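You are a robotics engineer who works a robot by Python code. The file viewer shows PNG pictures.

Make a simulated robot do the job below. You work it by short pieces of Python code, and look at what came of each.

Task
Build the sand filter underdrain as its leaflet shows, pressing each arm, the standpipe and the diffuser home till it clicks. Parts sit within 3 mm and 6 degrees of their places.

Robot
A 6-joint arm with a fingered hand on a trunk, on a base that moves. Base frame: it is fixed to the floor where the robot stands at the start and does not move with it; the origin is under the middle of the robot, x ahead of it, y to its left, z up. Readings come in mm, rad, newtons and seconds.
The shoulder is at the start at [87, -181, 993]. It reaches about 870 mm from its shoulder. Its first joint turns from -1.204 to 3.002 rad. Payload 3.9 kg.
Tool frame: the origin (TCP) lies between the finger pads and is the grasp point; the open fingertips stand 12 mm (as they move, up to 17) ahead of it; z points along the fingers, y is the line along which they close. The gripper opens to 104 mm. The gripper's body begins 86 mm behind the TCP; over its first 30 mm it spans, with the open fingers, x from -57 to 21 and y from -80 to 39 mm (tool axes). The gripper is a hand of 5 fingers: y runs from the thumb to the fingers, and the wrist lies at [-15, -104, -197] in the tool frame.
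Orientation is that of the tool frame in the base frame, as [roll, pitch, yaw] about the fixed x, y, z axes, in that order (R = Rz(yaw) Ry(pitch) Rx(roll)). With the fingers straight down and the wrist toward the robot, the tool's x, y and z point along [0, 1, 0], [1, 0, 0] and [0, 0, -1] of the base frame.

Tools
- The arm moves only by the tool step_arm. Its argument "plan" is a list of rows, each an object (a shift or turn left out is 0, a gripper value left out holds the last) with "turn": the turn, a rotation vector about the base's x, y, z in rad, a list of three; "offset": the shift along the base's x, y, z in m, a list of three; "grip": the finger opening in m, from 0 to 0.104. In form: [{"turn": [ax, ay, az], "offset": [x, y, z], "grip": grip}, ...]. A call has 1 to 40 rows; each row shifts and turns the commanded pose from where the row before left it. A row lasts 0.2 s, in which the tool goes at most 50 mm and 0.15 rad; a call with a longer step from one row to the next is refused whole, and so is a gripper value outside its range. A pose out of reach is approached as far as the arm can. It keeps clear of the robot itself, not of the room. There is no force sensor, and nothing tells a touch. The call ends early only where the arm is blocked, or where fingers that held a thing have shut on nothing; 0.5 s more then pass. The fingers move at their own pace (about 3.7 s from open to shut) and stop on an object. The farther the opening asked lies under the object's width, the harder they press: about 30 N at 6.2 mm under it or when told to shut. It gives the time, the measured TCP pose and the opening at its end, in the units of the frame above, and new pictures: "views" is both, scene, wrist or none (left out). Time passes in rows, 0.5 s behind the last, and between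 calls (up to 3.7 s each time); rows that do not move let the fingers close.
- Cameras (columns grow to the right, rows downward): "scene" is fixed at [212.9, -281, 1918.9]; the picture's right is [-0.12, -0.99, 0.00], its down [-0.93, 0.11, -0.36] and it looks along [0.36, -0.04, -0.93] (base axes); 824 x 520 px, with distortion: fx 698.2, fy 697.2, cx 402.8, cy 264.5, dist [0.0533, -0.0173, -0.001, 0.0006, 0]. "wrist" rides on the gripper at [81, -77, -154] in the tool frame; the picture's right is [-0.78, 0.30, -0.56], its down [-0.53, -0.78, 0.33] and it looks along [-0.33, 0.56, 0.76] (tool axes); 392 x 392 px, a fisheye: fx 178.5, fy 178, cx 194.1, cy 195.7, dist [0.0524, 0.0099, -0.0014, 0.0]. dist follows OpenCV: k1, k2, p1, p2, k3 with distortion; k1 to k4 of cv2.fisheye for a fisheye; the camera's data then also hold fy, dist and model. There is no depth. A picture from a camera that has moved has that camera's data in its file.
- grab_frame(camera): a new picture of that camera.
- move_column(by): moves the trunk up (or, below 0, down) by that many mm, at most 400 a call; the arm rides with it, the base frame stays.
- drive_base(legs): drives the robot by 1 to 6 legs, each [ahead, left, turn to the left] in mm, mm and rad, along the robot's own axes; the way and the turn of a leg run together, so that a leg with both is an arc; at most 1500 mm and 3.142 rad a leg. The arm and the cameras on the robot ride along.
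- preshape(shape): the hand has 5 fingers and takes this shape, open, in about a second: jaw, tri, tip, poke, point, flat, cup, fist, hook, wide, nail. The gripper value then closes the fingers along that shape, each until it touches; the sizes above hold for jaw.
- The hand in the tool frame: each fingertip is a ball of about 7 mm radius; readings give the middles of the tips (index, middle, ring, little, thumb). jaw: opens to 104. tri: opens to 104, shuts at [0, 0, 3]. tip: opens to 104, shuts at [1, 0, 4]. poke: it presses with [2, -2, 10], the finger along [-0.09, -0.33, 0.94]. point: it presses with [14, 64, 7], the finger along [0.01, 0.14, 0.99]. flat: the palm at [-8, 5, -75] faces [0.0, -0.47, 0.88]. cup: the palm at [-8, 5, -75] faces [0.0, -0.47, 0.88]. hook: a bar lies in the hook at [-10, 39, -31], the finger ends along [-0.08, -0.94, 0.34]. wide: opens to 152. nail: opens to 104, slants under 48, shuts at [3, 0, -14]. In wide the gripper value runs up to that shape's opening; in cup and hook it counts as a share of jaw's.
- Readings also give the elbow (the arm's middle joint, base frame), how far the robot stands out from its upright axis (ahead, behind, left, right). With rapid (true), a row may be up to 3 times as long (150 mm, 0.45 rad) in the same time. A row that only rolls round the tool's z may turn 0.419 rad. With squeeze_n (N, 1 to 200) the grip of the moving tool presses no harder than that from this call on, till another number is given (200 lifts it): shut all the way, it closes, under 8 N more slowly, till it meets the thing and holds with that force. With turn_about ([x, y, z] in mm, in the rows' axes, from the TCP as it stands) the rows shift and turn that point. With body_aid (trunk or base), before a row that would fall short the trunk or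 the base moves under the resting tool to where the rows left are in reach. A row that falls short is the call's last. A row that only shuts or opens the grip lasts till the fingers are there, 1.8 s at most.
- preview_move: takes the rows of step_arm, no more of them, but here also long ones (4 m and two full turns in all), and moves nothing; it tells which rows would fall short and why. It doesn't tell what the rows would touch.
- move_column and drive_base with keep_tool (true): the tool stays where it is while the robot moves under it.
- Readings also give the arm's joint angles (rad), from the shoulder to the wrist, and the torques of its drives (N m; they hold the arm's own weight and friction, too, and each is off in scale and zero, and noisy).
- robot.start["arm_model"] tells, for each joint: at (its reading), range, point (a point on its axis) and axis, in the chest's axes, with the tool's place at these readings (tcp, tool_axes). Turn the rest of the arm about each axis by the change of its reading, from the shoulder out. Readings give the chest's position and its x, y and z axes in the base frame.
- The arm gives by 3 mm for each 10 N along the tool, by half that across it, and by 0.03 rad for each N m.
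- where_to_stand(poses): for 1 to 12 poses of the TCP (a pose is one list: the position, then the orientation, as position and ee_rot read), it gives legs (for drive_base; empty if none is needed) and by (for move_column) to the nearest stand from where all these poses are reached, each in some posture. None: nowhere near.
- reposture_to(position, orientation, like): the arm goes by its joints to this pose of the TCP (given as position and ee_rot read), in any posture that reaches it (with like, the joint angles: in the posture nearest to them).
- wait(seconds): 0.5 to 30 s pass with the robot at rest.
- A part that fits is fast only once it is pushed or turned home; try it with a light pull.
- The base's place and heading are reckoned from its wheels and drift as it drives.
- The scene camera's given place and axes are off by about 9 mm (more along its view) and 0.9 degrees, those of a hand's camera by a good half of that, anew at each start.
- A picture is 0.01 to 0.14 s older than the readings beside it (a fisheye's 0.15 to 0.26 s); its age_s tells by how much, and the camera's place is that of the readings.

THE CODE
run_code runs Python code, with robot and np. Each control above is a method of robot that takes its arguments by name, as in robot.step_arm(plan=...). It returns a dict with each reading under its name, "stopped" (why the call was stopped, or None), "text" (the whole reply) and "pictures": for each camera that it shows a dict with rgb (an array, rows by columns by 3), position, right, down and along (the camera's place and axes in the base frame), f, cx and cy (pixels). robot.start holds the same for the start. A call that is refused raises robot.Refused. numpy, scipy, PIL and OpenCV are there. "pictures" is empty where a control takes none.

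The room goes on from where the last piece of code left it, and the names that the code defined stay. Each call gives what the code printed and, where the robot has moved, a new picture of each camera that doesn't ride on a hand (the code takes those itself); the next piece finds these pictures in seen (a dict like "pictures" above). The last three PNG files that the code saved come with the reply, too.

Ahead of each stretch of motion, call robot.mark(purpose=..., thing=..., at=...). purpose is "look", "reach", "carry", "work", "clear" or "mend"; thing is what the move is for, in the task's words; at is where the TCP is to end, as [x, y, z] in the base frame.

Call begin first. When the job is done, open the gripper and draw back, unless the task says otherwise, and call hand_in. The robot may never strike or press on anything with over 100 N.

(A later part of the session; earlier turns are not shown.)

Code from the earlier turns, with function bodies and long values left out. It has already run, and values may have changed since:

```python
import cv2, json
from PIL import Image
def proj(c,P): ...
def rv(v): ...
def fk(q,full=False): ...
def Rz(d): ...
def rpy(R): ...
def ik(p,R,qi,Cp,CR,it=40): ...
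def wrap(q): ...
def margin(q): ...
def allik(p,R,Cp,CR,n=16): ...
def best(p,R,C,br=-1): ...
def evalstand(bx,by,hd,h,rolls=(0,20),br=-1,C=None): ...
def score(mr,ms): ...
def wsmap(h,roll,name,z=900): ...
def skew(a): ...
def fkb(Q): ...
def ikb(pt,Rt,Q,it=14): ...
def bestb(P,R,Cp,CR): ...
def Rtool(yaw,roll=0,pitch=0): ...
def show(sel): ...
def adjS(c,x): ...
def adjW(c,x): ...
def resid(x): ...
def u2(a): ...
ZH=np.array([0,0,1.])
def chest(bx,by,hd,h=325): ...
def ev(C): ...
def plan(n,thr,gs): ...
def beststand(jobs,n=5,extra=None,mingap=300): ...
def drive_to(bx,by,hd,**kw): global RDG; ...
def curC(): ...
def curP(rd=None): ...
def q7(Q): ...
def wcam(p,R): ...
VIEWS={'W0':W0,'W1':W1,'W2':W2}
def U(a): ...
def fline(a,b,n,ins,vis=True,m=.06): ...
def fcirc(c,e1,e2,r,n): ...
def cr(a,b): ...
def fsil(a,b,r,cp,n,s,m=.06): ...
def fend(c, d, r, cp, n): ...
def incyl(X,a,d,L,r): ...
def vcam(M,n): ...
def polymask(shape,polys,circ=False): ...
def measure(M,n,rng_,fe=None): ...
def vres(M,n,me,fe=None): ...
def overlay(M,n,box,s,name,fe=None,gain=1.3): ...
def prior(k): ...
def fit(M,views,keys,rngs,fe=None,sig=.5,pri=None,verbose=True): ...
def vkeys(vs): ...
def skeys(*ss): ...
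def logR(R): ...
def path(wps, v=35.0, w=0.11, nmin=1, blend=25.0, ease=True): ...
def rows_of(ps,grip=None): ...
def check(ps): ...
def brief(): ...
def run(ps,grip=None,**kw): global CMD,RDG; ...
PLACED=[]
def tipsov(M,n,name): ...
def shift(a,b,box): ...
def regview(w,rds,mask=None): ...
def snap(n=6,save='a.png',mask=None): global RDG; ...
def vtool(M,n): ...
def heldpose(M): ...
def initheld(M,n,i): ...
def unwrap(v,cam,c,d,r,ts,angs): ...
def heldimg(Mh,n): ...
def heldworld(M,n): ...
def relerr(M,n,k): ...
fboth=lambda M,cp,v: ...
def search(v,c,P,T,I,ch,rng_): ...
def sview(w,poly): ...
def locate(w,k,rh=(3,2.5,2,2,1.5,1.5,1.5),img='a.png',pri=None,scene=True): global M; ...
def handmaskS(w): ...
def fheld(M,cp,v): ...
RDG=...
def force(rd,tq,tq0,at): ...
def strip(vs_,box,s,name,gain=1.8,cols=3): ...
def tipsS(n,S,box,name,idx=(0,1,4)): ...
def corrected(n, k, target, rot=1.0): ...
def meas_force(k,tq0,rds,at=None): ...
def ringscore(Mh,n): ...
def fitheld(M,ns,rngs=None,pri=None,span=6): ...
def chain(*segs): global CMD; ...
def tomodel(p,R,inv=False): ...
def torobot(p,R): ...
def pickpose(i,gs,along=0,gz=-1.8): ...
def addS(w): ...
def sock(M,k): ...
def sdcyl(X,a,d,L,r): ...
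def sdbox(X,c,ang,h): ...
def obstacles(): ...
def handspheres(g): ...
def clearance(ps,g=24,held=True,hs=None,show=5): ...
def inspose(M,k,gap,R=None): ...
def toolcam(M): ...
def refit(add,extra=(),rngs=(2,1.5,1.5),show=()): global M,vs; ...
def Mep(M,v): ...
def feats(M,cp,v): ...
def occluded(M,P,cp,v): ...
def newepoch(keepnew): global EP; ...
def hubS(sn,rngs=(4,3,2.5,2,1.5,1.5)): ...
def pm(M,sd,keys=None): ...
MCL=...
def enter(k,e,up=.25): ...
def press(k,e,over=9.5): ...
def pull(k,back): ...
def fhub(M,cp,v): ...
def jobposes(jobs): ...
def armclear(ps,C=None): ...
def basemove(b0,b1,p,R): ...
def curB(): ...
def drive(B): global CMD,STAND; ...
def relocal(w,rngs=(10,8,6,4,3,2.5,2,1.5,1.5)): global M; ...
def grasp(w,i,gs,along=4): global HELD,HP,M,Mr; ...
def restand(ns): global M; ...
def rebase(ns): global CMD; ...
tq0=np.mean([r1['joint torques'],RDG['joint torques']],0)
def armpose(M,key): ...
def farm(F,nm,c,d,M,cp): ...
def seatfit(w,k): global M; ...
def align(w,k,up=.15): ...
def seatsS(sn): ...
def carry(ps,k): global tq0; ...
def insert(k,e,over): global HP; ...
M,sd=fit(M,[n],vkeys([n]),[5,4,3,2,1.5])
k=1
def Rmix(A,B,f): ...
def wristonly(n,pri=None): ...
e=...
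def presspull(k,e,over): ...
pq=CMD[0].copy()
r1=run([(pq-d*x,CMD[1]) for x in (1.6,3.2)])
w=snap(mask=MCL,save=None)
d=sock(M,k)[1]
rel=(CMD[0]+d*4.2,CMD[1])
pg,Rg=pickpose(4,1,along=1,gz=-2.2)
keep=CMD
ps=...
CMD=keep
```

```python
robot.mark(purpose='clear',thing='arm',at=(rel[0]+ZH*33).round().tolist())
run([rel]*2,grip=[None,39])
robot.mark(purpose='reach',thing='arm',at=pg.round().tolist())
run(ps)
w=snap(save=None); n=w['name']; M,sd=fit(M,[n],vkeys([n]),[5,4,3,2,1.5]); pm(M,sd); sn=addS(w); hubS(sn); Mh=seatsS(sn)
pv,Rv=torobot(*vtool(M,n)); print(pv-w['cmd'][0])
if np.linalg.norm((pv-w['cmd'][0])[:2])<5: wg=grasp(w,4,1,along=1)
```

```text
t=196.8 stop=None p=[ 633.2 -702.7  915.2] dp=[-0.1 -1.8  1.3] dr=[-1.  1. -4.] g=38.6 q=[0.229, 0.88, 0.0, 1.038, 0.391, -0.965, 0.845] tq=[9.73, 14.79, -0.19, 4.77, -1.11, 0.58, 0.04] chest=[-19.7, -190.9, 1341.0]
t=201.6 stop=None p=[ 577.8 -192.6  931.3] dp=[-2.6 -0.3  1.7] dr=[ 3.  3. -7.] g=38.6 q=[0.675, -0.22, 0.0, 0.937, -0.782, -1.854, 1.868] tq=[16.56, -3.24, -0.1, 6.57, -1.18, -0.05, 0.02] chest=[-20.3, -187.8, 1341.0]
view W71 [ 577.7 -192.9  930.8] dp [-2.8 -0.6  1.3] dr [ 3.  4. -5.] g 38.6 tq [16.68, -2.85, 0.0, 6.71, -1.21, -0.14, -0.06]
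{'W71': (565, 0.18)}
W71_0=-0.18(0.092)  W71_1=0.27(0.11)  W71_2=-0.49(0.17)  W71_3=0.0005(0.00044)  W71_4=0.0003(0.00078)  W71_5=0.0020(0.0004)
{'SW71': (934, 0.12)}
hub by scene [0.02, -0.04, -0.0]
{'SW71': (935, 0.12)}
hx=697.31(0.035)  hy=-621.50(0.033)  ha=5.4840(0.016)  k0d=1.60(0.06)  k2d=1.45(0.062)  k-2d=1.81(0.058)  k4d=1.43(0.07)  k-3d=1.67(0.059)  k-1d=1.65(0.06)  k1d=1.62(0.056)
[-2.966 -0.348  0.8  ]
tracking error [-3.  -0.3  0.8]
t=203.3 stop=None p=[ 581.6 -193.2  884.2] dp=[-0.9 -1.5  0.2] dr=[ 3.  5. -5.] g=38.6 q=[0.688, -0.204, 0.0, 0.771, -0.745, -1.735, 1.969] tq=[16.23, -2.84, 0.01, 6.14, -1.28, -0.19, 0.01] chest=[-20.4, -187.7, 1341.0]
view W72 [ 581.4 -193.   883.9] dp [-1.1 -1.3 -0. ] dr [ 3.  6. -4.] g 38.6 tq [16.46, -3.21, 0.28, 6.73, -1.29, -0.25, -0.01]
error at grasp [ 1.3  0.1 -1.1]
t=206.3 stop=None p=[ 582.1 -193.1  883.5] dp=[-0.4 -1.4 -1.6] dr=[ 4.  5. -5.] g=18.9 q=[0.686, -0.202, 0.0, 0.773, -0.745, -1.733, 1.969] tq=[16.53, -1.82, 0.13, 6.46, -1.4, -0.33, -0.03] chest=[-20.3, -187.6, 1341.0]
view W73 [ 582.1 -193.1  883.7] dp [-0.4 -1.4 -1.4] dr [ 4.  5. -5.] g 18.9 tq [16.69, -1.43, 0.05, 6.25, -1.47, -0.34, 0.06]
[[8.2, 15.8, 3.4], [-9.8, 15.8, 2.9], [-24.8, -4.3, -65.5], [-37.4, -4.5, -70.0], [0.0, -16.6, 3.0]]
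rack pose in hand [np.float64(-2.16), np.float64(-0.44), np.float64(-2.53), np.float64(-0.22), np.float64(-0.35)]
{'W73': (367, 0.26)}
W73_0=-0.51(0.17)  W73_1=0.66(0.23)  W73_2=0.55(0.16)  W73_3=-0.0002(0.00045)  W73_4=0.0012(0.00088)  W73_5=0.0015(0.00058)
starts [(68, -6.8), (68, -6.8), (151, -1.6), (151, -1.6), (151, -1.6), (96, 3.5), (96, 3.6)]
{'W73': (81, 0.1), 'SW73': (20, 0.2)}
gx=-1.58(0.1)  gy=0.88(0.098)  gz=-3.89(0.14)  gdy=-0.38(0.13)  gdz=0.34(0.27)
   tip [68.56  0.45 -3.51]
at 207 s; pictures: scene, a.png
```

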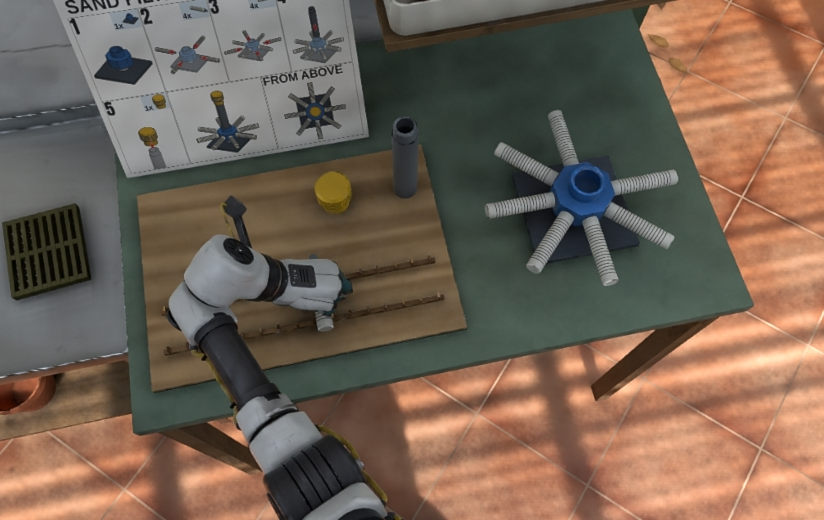

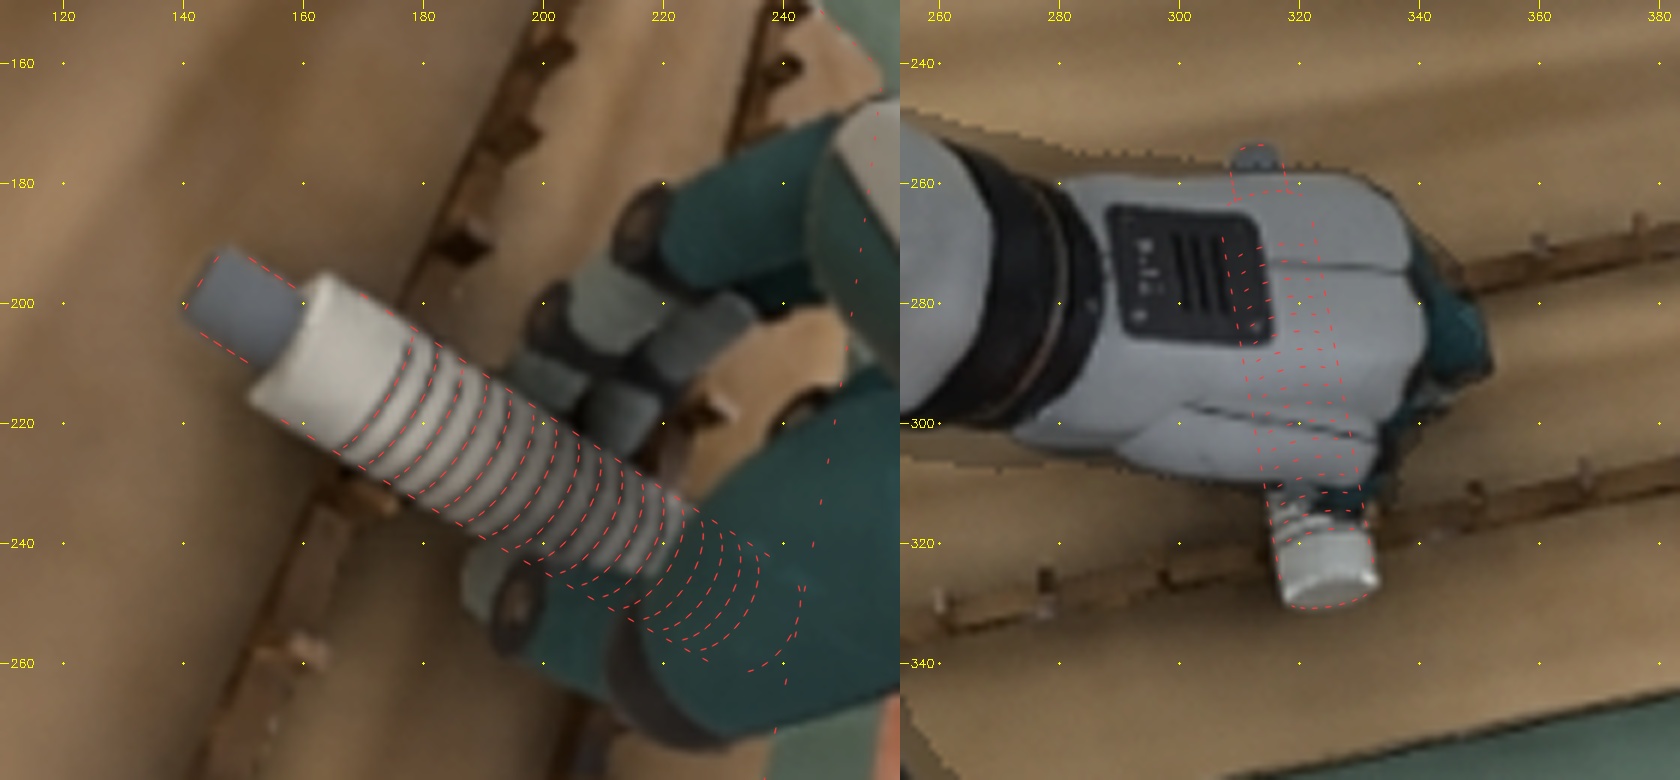

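```python
HP={'gz':(-3.4,.4),'gdz':(0,.35)}
def pinview(n,target,half,px=420,up=ZH):
    c=vcam(M,n); a=np.array(target,float)-c['position']; L=np.linalg.norm(a); a/=L; r=cr(a,up); r/=np.linalg.norm(r); dn=cr(a,r)
    g=(np.arange(px)-px/2+.5)/px*2*half; P=np.array(target,float)+g[None,:,None]*r+g[:,None,None]*dn
    uv=proj(c,P.reshape(-1,3)).reshape(px,px,2).astype(np.float32)
    return np.clip(cv2.remap(VIEWS[n].get('rgbf',VIEWS[n]['rgb']).astype(np.float32),uv[...,0],uv[...,1],cv2.INTER_CUBIC),0,255).astype(np.uint8),L,np.degrees(np.arcsin(-a[2]))
rows_=[]
for n in VIEWS:
    if n[0]!='W': continue
    c=vcam(M,n); tg=np.array([M['dx'],M['dy'],892]); uv=proj(c,tg); a=tg-c['position']
    if 15<uv[0]<377 and 15<uv[1]<377 and VIEWS[n]['mask'][int(uv[1]),int(uv[0])]: rows_.append((n,round(np.linalg.norm(a)),round(np.degrees(np.arcsin(-a[2]/np.linalg.norm(a))))))
print(rows_)
```

```text
[('W0', 665, 35), ('W1', 895, 52), ('W2', 871, 54), ('W30', 309, 35), ('W31', 310, 35), ('W32', 313, 34), ('W33', 323, 33), ('W34', 319, 33), ('W52', 317, 38), ('W53', 293, 30), ('W54', 293, 30), ('W55', 452, 23), ('W56', 451, 23), ('W57', 450, 23), ('W58', 452, 23), ('W59', 450, 23), ('W60', 222, 60), ('W61', 183, 53), ('W62', 182, 53), ('W71', 246, 51), ('W72', 209, 44), ('W73', 210, 44)]
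at 207 s; pictures: none, as the robot has not moved
```

```python
ims=[pinview(n,[M['dx'],M['dy'],892],55)[0] for n in ('W30','W53','W56','W60','W61','W71','W72','W73')]
Image.fromarray(np.vstack([np.hstack(ims[:4]),np.hstack(ims[4:])])).save('a.png')
ims=[pinview(n,[M['sx'],M['sy'],960],125,px=560)[0][:,140:420] for n in ('W30','W53','W56','W60','W61','W72')]
Image.fromarray(np.hstack(ims)).save('b.png')
```

```text
at 207 s; pictures: a.png, b.png
```

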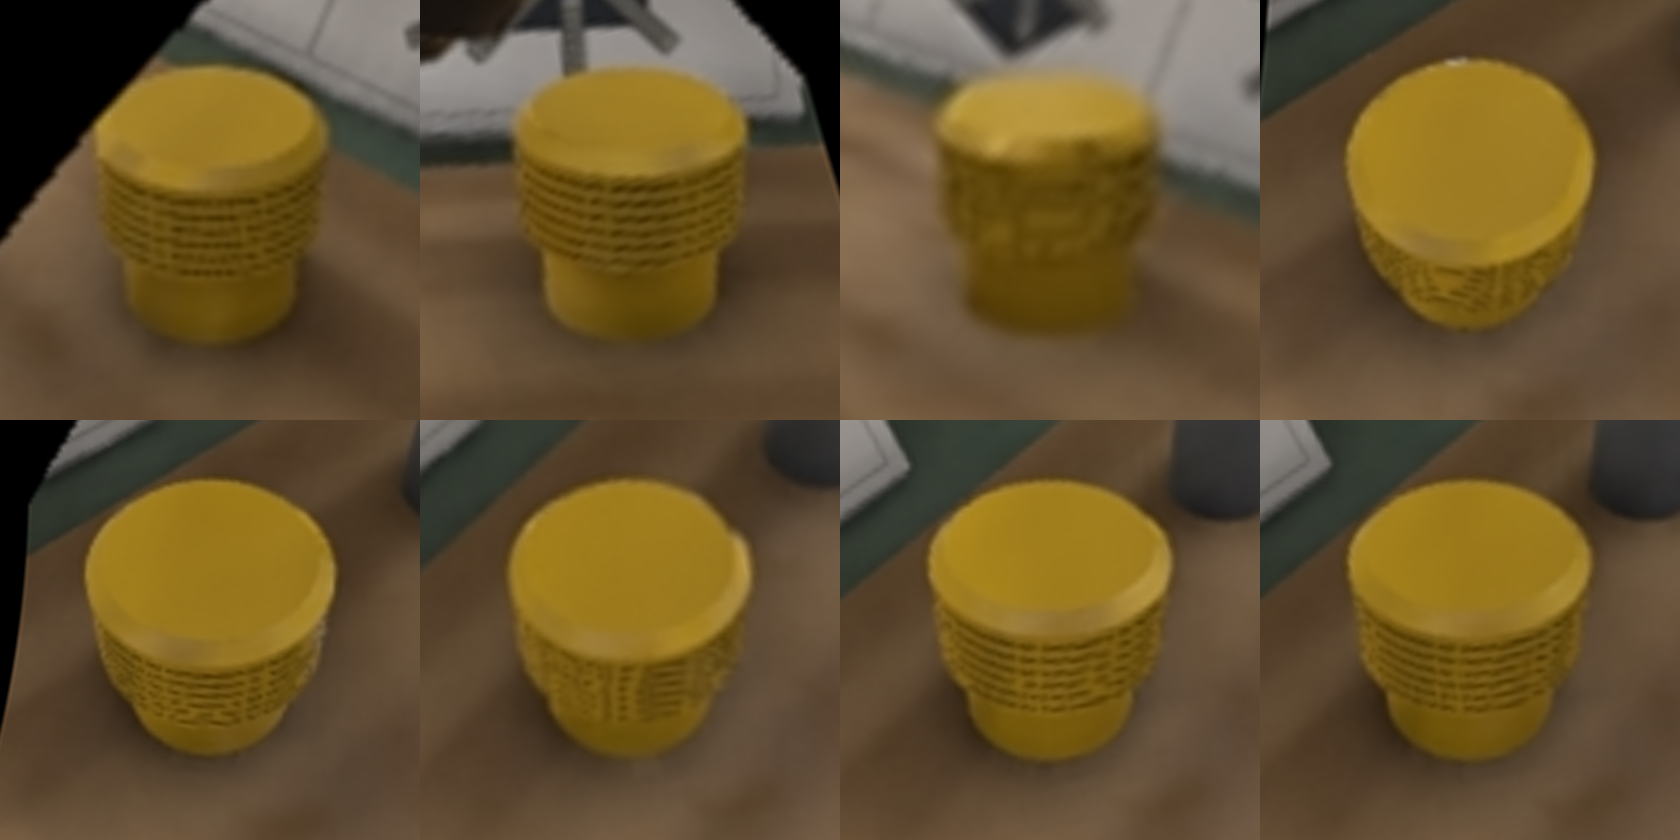

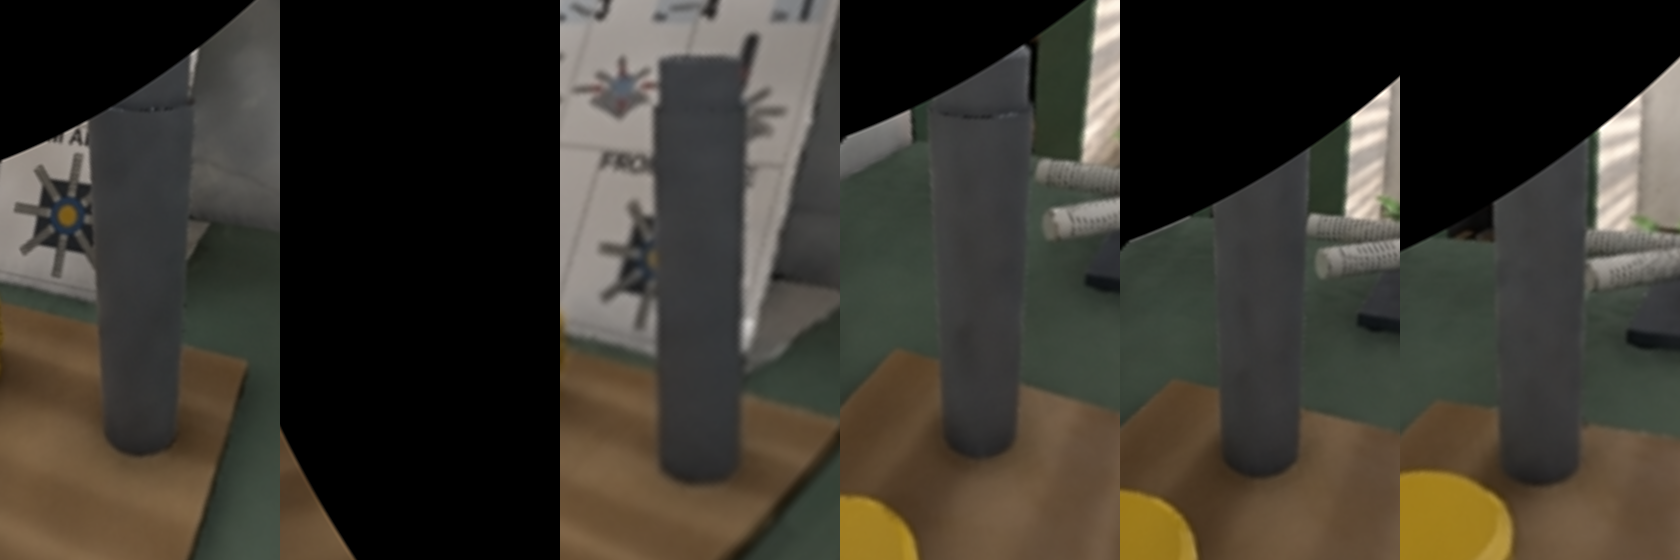

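```python
k=3
hc=np.array([M['hx'],M['hy'],0]); sc_=np.array([M['sx'],M['sy'],0]); dc=np.array([M['dx'],M['dy'],0])
d=sock(M,k)[1]; y3=M['ha']+135-90
base_poses=[(hc-d*r_+ZH*z_,Rtool(y3)) for r_,z_ in((88,914),(122,914),(110,965))]
def marg(poses,B): return bestb(np.array([p for p,R in poses]),np.array([R for p,R in poses]),*chest(*B))[0]
out=[]
yaws=np.arange(-30,61,15)
for hd in range(10,56,5):
  for by in range(-350,-576,-25):
    for gap in range(300,451,25):
        B=(419-0.091*by-gap,by,hd); m3=marg(base_poses,B).min()
        if m3<.1: continue
        ms=[]
        for c_,zs in((sc_,(1030,1090)),(hc,(1095,1150)),(dc,(900,960)),(hc,(1135,1200))):
            mm=marg([(c_+ZH*z_,Rtool(y_)) for y_ in yaws for z_ in zs],B).reshape(-1,2).min(1); ms.append((round(mm.max(),2),int(yaws[mm.argmax()])))
        out.append((round(min(m3,*[a for a,b in ms]),2),round(B[0]),by,hd,gap,round(m3,2),ms))
out.sort(reverse=True)
for o in out[:14]: print(str(o).replace('np.float64',''))
print(RDG['text'][-900:])
```

```text
((0.24), 108, -425, 25, 350, (0.55), [((0.4), 45), ((0.27), 0), ((0.25), 60), ((0.24), 15)])
((0.23), 128, -375, 20, 325, (0.4), [((0.34), 30), ((0.36), 0), ((0.23), 60), ((0.23), 60)])
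((0.23), 105, -400, 25, 350, (0.4), [((0.41), 30), ((0.23), 0), ((0.3), 60), ((0.25), 0)])
((0.22), 133, -425, 25, 325, (0.51), [((0.34), 45), ((0.29), 0), ((0.23), 60), ((0.22), 0)])
((0.2), 140, -500, 30, 325, (0.45), [((0.34), 60), ((0.2), 15), ((0.2), 60), ((0.22), 15)])
((0.19), 135, -450, 25, 325, (0.55), [((0.34), 45), ((0.26), 15), ((0.19), 60), ((0.28), 15)])
((0.19), 130, -400, 20, 325, (0.55), [((0.35), 45), ((0.39), 15), ((0.19), 60), ((0.32), 60)])
((0.19), 85, -450, 30, 375, (0.52), [((0.45), 45), ((0.35), 0), ((0.19), 30), ((0.19), 0)])
((0.17), 144, -550, 35, 325, (0.36), [((0.38), 60), ((0.17), 15), ((0.17), 45), ((0.17), 15)])
((0.17), 110, -450, 25, 350, (0.62), [((0.38), 60), ((0.36), 15), ((0.17), 45), ((0.31), 30)])
((0.16), 151, -350, 20, 300, (0.52), [((0.3), 15), ((0.16), -15), ((0.24), 60), ((0.2), -15)])
((0.16), 137, -475, 30, 325, (0.39), [((0.36), 45), ((0.22), 0), ((0.24), 60), ((0.16), 0)])
((0.16), 137, -475, 25, 325, (0.6), [((0.34), 60), ((0.33), 30), ((0.16), 60), ((0.33), 30)])
((0.15), 151, -350, 15, 300, (0.38), [((0.28), 45), ((0.35), 60), ((0.15), 60), ((0.33), 15)])
time_s: 206.8
position: [582.0, -193.2, 883.5]
ee_rot: [-3.137, 0.005, 0.091]
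grip_width: 18.9
shape: tri
fingertips: [[8.2, 15.8, 3.4], [-9.8, 15.8, 2.9], [-24.8, -4.3, -65.5], [-37.4, -4.5, -70.0], [0.0, -16.6, 3.0]]
joint angles: [0.686, -0.202, 0.0, 0.773, -0.745, -1.733, 1.967]
joint torques: [16.69, -1.43, 0.05, 6.25, -1.47, -0.34, 0.06]
elbow: [269.0, -199.5, 1108.0]
trunk travel left (down, up): [-444.0, 13.0]
robot x, y, heading: [4.6, -175.3, 0.363]
stands out: [592.0, 285.0, 284.0, 293.0]
chest position: [-20.3, -187.4, 1341.1]
chest axes: [[0.9343, 0.3564, -0.0024], [-0.3564, 0.9343, 0.0013], [0.0027, -0.0004, 1.0]]
at 207 s; pictures: none, as the robot has not moved
```

```python
B4=(110,-438,25)
for nm,c_,zs in (('pipe',sc_,(1030,1090)),('seat',hc,(1095,1150)),('dif',dc,(900,960)),('top',hc,(1135,1200))):
    print(nm,marg([(c_+ZH*z_,Rtool(y_)) for y_ in yaws for z_ in zs],B4).reshape(-1,2).min(1).round(2))
print(yaws,marg(base_poses,B4))
pe,Re=inspose(M,k,5.5); ps_,Rs_=CMD
pa,Ra=basemove(B4,curB(),pe-d*10+ZH*88,Re); print(pa)
ps=chain(([(ps_+ZH*24,Rs_)],dict(v=12,nmin=3)),([(ps_+np.array([0,-25,66.]),Rmix(Rs_,Ra,.05)),(np.array([612,-370,985.]),Rmix(Rs_,Ra,.62)),(pa,Ra)],dict(w=.135)))
print(len(ps)); clearance(ps); armclear(ps); t=check(ps)
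b0=np.array(curB()); dr_=[basemove(b0,b0+(np.array(B4)-b0)*f,pa,Ra) for f in np.linspace(.1,1,10)]
keep=CMD; CMD=[pa,Ra]; clearance(dr_); CMD=keep
```

```text
pipe [0.16 0.18 0.22 0.27 0.33 0.4  0.36]
seat [-0.07  0.01  0.19  0.36  0.18  0.16  0.24]
dif [-1.   -1.    0.07  0.1   0.14  0.19  0.17]
top [-0.17 -0.11  0.05  0.3   0.19  0.16  0.25]
[-30 -15   0  15  30  45  60] [0.655 0.612 0.6  ]
[ 669.466 -493.164 1000.915]
22
  hand-table:  [ 4 12 22 31 48 66 73 76 80 83 86 90 93 97 99 99 99 99 99 99 99 99]
  part-table:  [ 8 16 26 35 52 70 77 80 83 87 90 94 97 99 99 99 99 99 99 99 99 99]
margins [0.2  0.2  0.19 0.2  0.19 0.23 0.27 0.31 0.36 0.41 0.43 0.46 0.49 0.53 0.58 0.65 0.72 0.64 0.59 0.56 0.56 0.56]
every row is in reach
fingertips at the last pose, as now bent (base frame): [[674.0, -477.0, 996.0], [686.0, -489.0, 997.0], [684.0, -514.0, 1066.0], [692.0, -524.0, 1070.0], [658.0, -505.0, 997.0]]
  hand-neck:  [72 52 35 27 27 27 31 45 63 81]
  part-neck:  [56 45 40 37 34 32 31 31 36 43]
  hand-shelf:  [99 99 99 93 83 74 64 55 47 39]
at 207 s; pictures: scene
```

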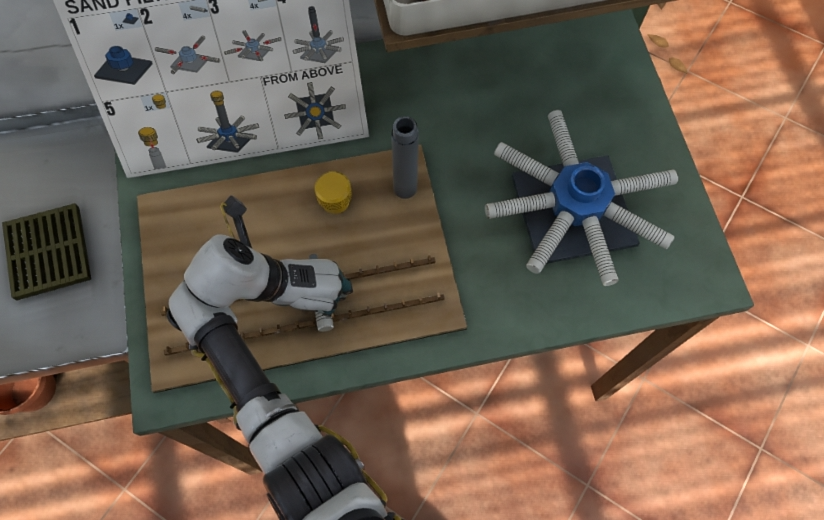

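```python
robot.mark(purpose='carry',thing='arm',at=pe.round().tolist())
run(ps); drive(B4)
w=snap(mask=MCL,save=None); w['occ']=[heldworld(M,w['name'])]; relocal(w); e=locate(w,k,pri=HP); wd=w
overlay(M,w['name'],(0,0,392,392),3,'b.png')
```

```text
t=211.8 stop=None p=[ 668.6 -494.8 1000.1] dp=[-0.9 -1.6 -0.8] dr=[ 4. -3.  1.] g=18.7 q=[0.525, 0.846, 0.0, 1.201, 1.157, -1.339, -0.712] tq=[12.63, 11.82, 0.18, 5.96, -0.31, 0.71, 0.09] chest=[-20.0, -191.5, 1341.3]
None (112.5, -435.2, np.float64(24.92366408819081))
t=214.4 stop=None p=[ 796.9 -707.4 1001.4] dp=[-1.6 -3.   0.5] dr=[ 1. -3. -4.] g=18.7 q=[0.525, 0.845, 0.0, 1.206, 1.152, -1.339, -0.707] tq=[13.46, 11.56, 0.05, 5.59, -0.1, 0.72, -0.01] chest=[87.9, -453.1, 1340.1]
view W74 [ 797.7 -710.   999.5] dp [-0.8 -5.6 -1.4] dr [ 3. -2. -1.] g 18.7 tq [12.59, 11.56, 0.12, 5.76, -0.27, 0.68, 0.08]
{'W74': (975, 0.15)}
st4_0=-1.49(0.076)  st4_1=2.71(0.037)  st4_2=0.0062(0.0004)
{'W74': (974, 0.16)}
st4_0=-1.44(0.64)  st4_1=2.70(0.52)  st4_2=0.0064(0.0017)  W74_0=0.00(0.45)  W74_1=-0.00(0.45)  W74_2=0.06(0.15)  W74_3=0.0000(0.00052)  W74_4=0.0009(0.00097)  W74_5=0.0000(0.0017)
{'W74': (975, 0.16)}
W74_0=0.02(0.11)  W74_1=-0.00(0.067)  W74_2=0.06(0.16)  W74_3=-0.0000(0.00054)  W74_4=0.0010(0.001)  W74_5=-0.0000(0.0004)
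starts [(79, -6.6), (78, -6.6), (160, -1.7), (160, -1.7), (160, -1.7), (102, 3.3), (102, 3.3)]
{'W74': (75, 0.08), 'SW74': (53, 0.13)}
gx=-1.69(0.1)  gy=0.85(0.099)  gz=-3.95(0.17)  gdy=0.06(0.15)  gdz=0.12(0.2)
   tip [68.45  0.92 -3.82]
tip rel socket (in,left,up) [-18.42   0.15  87.02] axis deg (left,up) [-0.38  0.25]
at 215 s; pictures: scene, a.png, b.png
```

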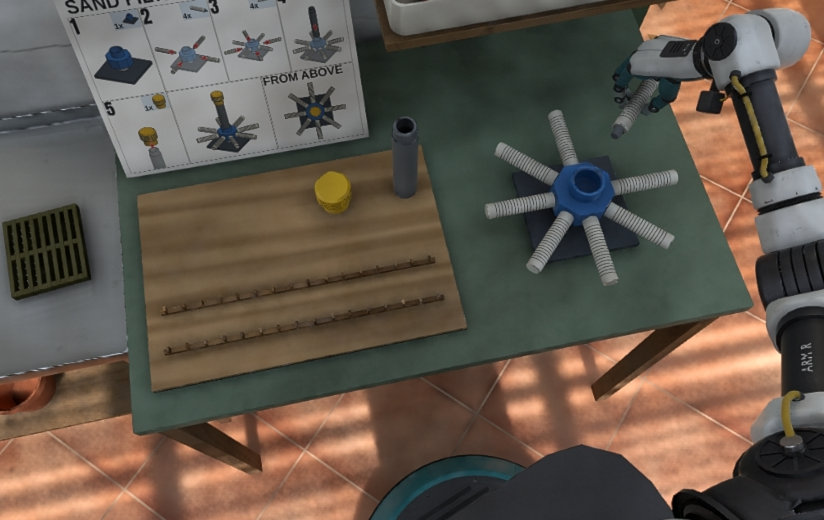

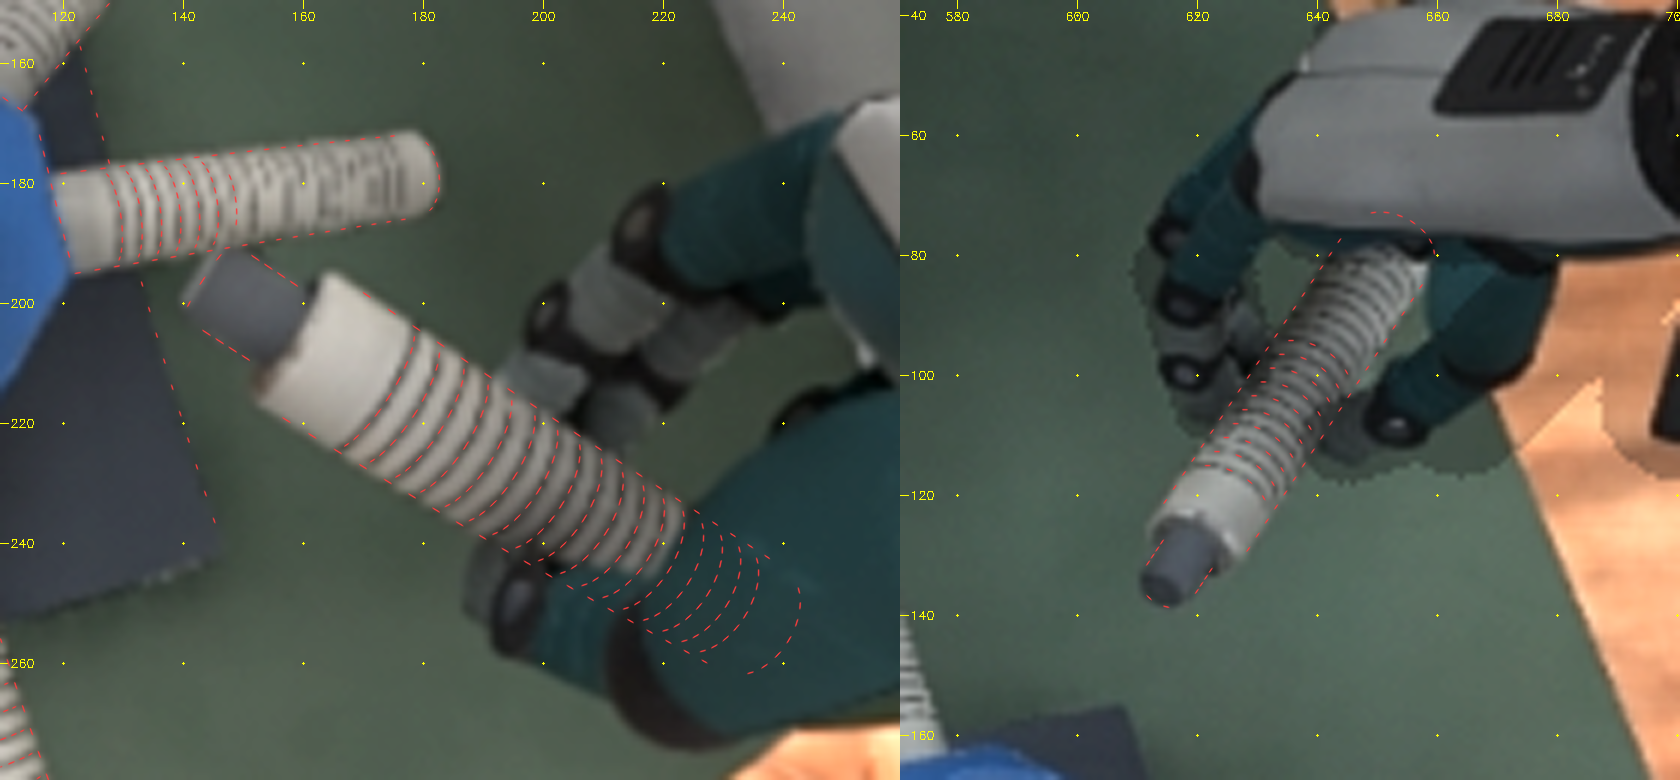

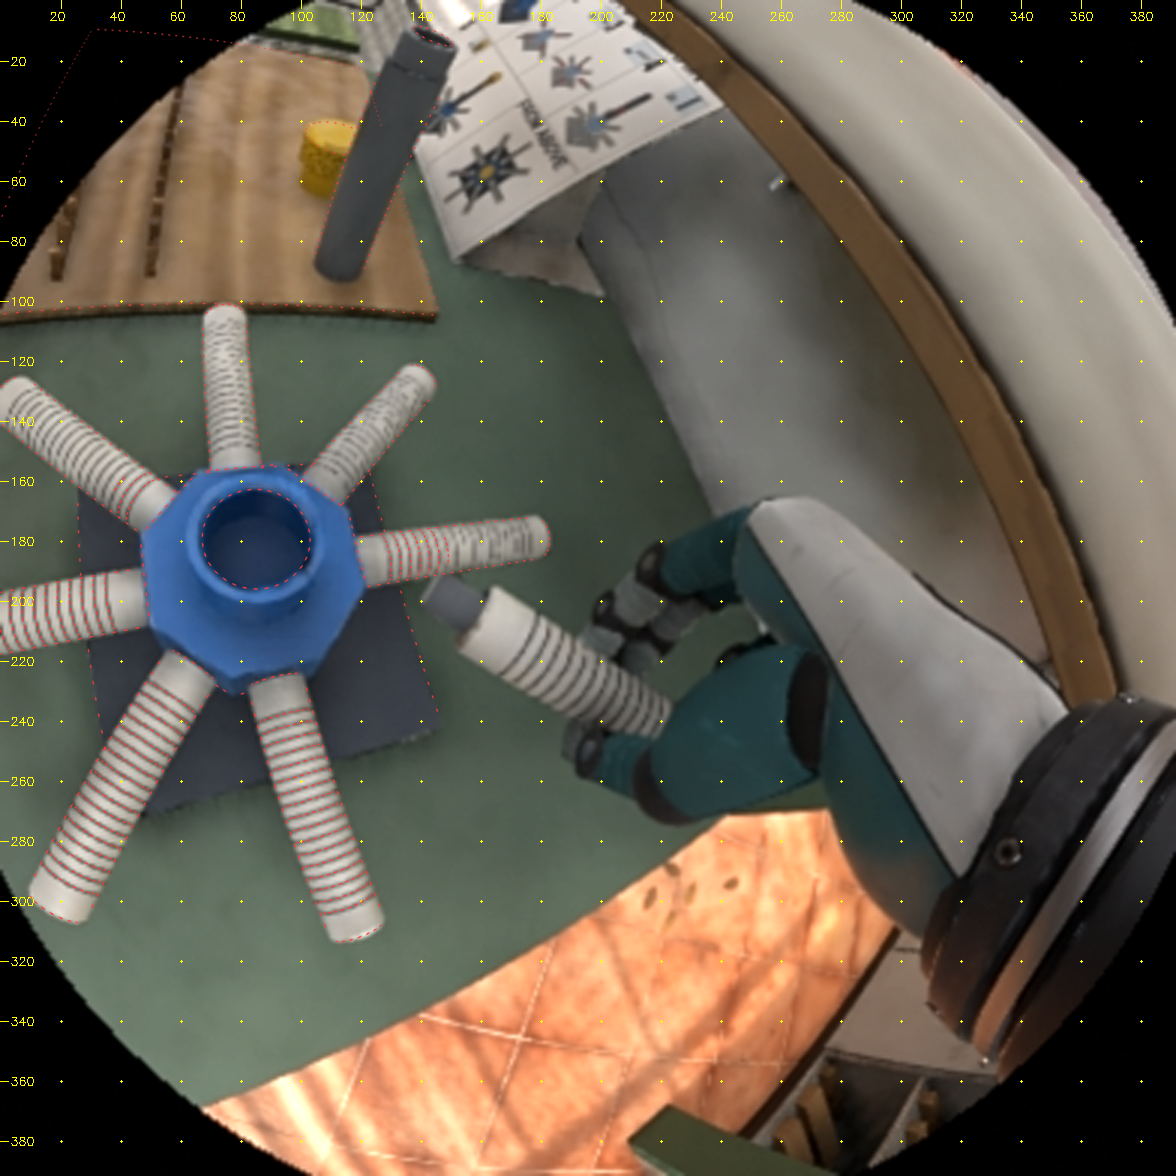

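```python
HP={'gz':(-3.8,.35),'gdz':(0.05,.3)}
pn,Rn=corrected(w['name'],k,[-4,0,.3],rot=.8)
ps=chain(([(pn-d*5+ZH*14,Rn)],dict(v=26)),([(pn,Rn)],dict(v=9,nmin=2,ease=False)))
clearance(ps); armclear(ps); t=check(ps)
if 'every row' in t['text']: e,w=carry(ps,k); print(e)
```

```text
part-hub:  [51 28  7  4  1 -1]
  part-s4:  [67 46 28 21 17 15]
  part-neck:  [43 30 26 24 22 22]
  part-s2:  [71 50 34 28 25 23]
  hand-table:  [99 82 57 45 38 31]
  hand-s2:  [83 67 51 43 37 32]
  hand-s4:  [75 58 46 40 37 32]
  part-table:  [99 86 61 49 42 35]
margins [0.59 0.61 0.64 0.65 0.66 0.67]
every row is in reach
fingertips at the last pose, as now bent (base frame): [[790.0, -682.0, 909.0], [803.0, -693.0, 909.0], [802.0, -719.0, 979.0], [811.0, -727.0, 983.0], [776.0, -712.0, 910.0]]
t=216.5 stop=None p=[ 785.9 -698.7  913.6] dp=[-1.8 -3.8 -0.8] dr=[ 4. -6.  2.] g=18.7 q=[0.457, 0.75, 0.0, 1.093, 1.126, -1.196, -0.833] tq=[12.53, 11.17, 0.09, 6.25, -0.2, 0.67, 0.03] chest=[88.6, -454.9, 1341.4]
view W75 [ 785.8 -698.6  914.2] dp [-2.  -3.8 -0.2] dr [ 3. -5.  1.] g 18.7 tq [13.35, 11.76, 0.12, 5.75, -0.15, 0.56, 0.03]
[[8.2, 15.8, 3.4], [-9.1, 17.0, 4.0], [-24.8, -4.3, -65.5], [-37.4, -4.5, -70.0], [-0.3, -16.5, 2.9]]
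{'W75': (954, 0.18)}
W75_0=-0.31(0.039)  W75_1=0.83(0.038)  W75_2=-0.25(0.092)  W75_3=-0.0002(0.00048)  W75_4=0.0007(0.00069)  W75_5=0.0012(0.00035)
starts [(84, -6.6), (84, -6.6), (166, -1.5), (166, -1.5), (166, -1.5), (105, 3.4), (105, 3.4)]
{'W75': (77, 0.08), 'SW75': (49, 0.12)}
gx=-1.53(0.1)  gy=0.74(0.1)  gz=-4.14(0.18)  gdy=-0.10(0.16)  gdz=0.00(0.2)
   tip [68.61  0.62 -4.14]
tip rel socket (in,left,up) [-1.   -0.39  1.36] axis deg (left,up) [0.28 0.03]
[-1.001 -0.392  1.358]
at 217 s; pictures: scene, a.png
```

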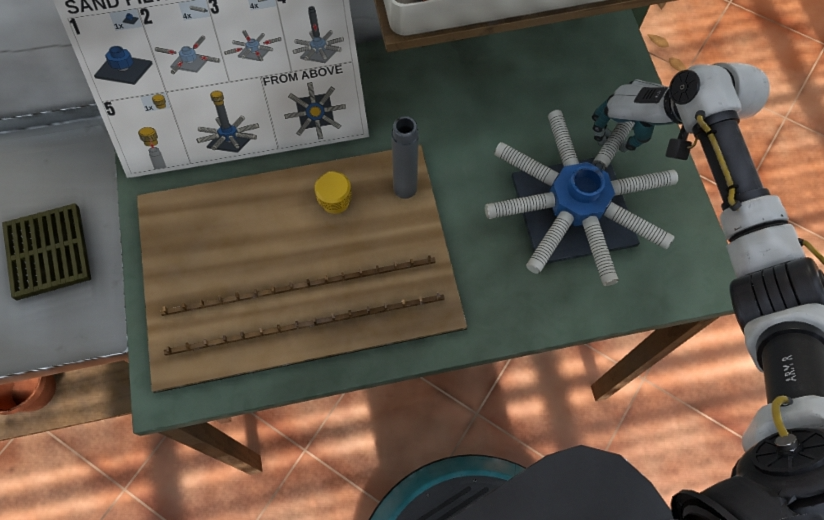

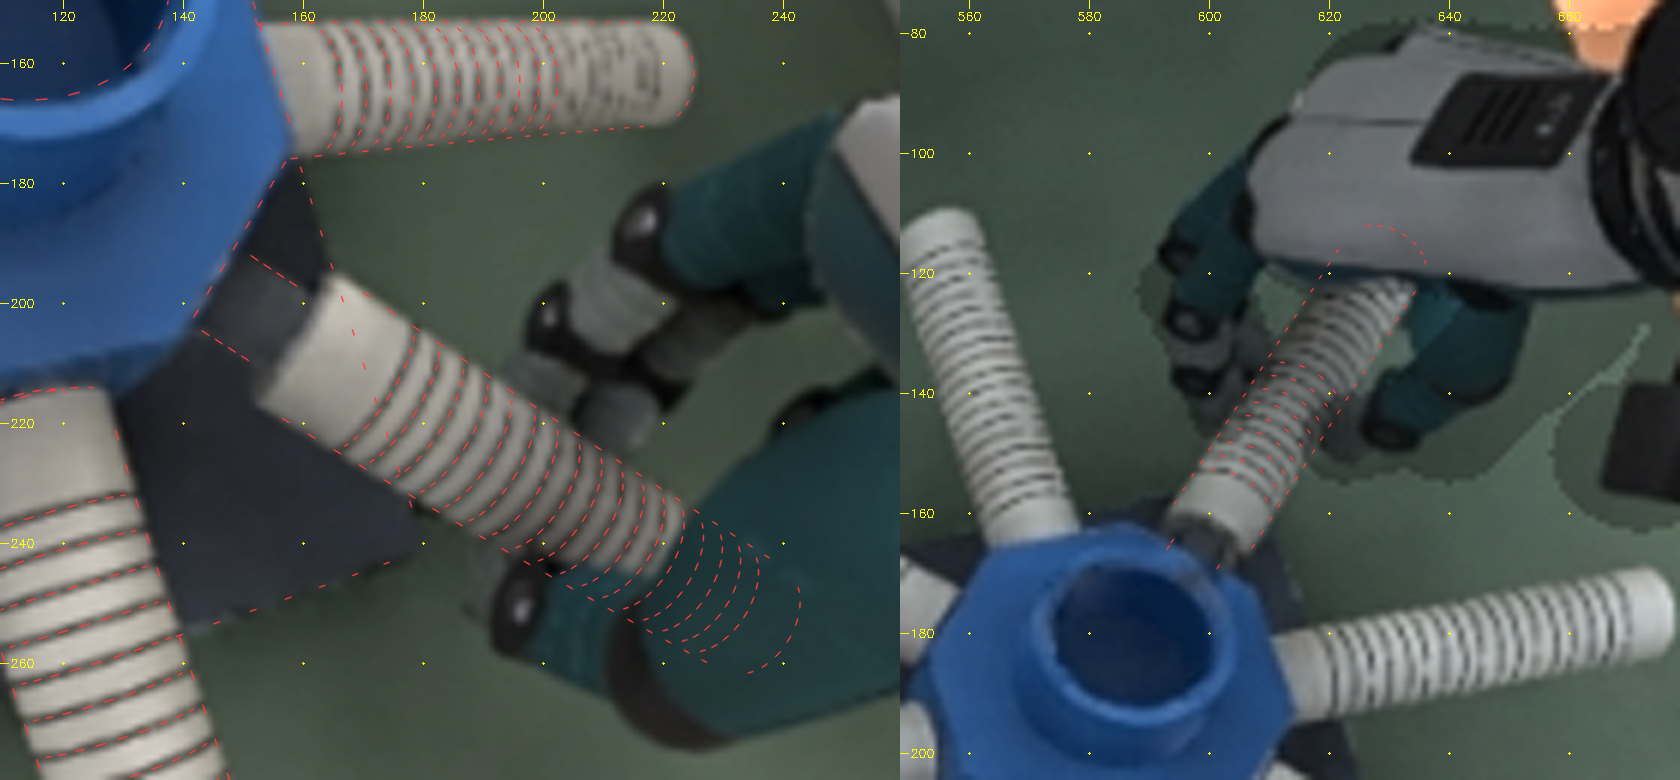

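```python
restand(['W74','W75'])
ok,e,w=enter(k,e,up=.2); print(ok)
if ok: w=presspull(k,e,8.5)
```

```text
st4_0=-1.75(0.44)  st4_1=3.03(0.36)  st4_2=0.0071(0.0012)
t=217.7 stop=None p=[ 785.  -698.9  912.5] dp=[-2.5 -3.7 -0.8] dr=[ 4. -6.  1.] g=18.5 q=[0.461, 0.749, 0.0, 1.084, 1.126, -1.192, -0.84] tq=[12.69, 11.82, 0.16, 6.07, -0.08, 0.67, -0.01] chest=[88.6, -454.9, 1341.4]
view W76 [ 785.4 -699.2  912.4] dp [-2.  -4.  -0.9] dr [ 3. -6.  1.] g 18.5 tq [12.76, 11.99, 0.02, 6.13, -0.18, 0.62, 0.05]
{'W76': (942, 0.18)}
W76_0=0.31(0.039)  W76_1=-0.13(0.038)  W76_2=0.10(0.091)  W76_3=0.0001(0.00048)  W76_4=0.0008(0.00068)  W76_5=0.0007(0.00035)
starts [(78, -6.4), (78, -6.4), (158, -1.5), (158, -1.5), (158, -1.5), (98, 3.5), (98, 3.5)]
{'W76': (74, 0.07), 'SW76': (43, 0.11)}
gx=-1.46(0.11)  gy=0.76(0.11)  gz=-4.11(0.18)  gdy=-0.11(0.17)  gdz=-0.37(0.2)
   tip [68.68  0.63 -4.53]
tip rel socket (in,left,up) [-1.73  0.3   0.26] axis deg (left,up) [0.28 0.36]
t=219.2 stop=None p=[ 783.6 -696.9  912. ] dp=[-0.8 -4.6 -1.2] dr=[ 4. -6.  1.] g=18.5 q=[0.447, 0.749, 0.0, 1.103, 1.126, -1.189, -0.827] tq=[12.63, 11.63, 0.2, 6.03, -0.06, 0.65, 0.06] chest=[88.5, -454.9, 1341.4]
view W77 [ 783.6 -696.7  912.2] dp [-0.8 -4.5 -1. ] dr [ 3. -5.  1.] g 18.5 tq [13.08, 11.83, -0.03, 5.79, -0.17, 0.57, 0.02]
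{'W77': (959, 0.17)}
W77_0=0.20(0.038)  W77_1=0.09(0.038)  W77_2=-0.25(0.09)  W77_3=-0.0000(0.00047)  W77_4=0.0006(0.00069)  W77_5=0.0005(0.00035)
starts [(98, -6.6), (99, -6.6), (156, -1.6), (156, -1.6), (156, -1.6), (96, 3.4), (96, 3.4)]
{'W77': (74, 0.12), 'SW77': (40, 0.11)}
gx=-1.61(0.11)  gy=0.58(0.12)  gz=-3.98(0.19)  gdy=0.10(0.19)  gdz=-0.42(0.2)
   tip [68.52  0.69 -4.46]
tip rel socket (in,left,up) [ 1.33 -0.53 -0.35] axis deg (left,up) [0.07 0.4 ]
force on part (in,left,up) [-0.1 -0.1 -0.3]
True
t=221.3 stop=None p=[ 770.4 -687.7  913. ] dp=[ 2.7 -9.4 -0.2] dr=[-5. -9. -5.] g=18.6 q=[0.346, 0.768, 0.0, 1.255, 1.117, -1.168, -0.719] tq=[9.61, 5.9, 0.2, 6.85, 2.01, -1.65, 0.5] chest=[91.8, -457.7, 1340.6]
view W78 [ 770.2 -687.7  912.9] dp [ 2.5 -9.4 -0.3] dr [-5. -8. -7.] g 18.7 tq [9.59, 6.33, 0.09, 7.25, 2.16, -1.62, 0.48]
{'W78': (62, 0.08)}
k3d=1.48(0.045)  k3l=-0.15(0.12)  k3y=0.22(0.38)
force on part (in,left,up) [-13.6  -1.8  -0.7]
t=223.0 stop=None p=[ 772.4 -688.6  912.4] dp=[-4.6 -2.6 -0.8] dr=[ 2. -2.  4.] g=19.7 q=[0.391, 0.757, 0.0, 1.185, 1.129, -1.185, -0.773] tq=[13.15, 13.19, 0.1, 5.16, -0.93, 1.13, -0.04] chest=[86.5, -453.0, 1340.0]
view W79 [ 773.  -689.1  912.6] dp [-4.  -3.1 -0.6] dr [ 2. -0.  4.] g 19.7 tq [12.94, 13.7, 0.08, 5.09, -1.07, 1.22, -0.07]
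{'W79': (69, 0.07)}
k3d=1.46(0.042)  k3l=-0.09(0.12)  k3y=0.10(0.32)
force on part (in,left,up) [ 4.  -0.6  0.7]
{'W79': (1004, 0.17)}
W79_0=0.05(0.036)  W79_1=0.23(0.034)  W79_2=-0.09(0.086)  W79_3=0.0003(0.00045)  W79_4=0.0014(0.0007)  W79_5=0.0012(0.00034)
starts [(99, -6.5), (99, -6.4), (164, -1.5), (164, -1.5), (165, -1.5), (77, 3.5), (77, 3.5)]
{'W79': (69, 0.07), 'SW79': (54, 0.06)}
gx=-1.47(0.14)  gy=0.70(0.11)  gz=-4.57(0.21)  gdy=0.74(0.2)  gdz=0.16(0.27)
   tip [68.66  1.54 -4.39]
tip rel socket (in,left,up) [14.69 -0.17  0.37] axis deg (left,up) [-0.29  0.07]
at 224 s; pictures: scene, a.png, b.png
```

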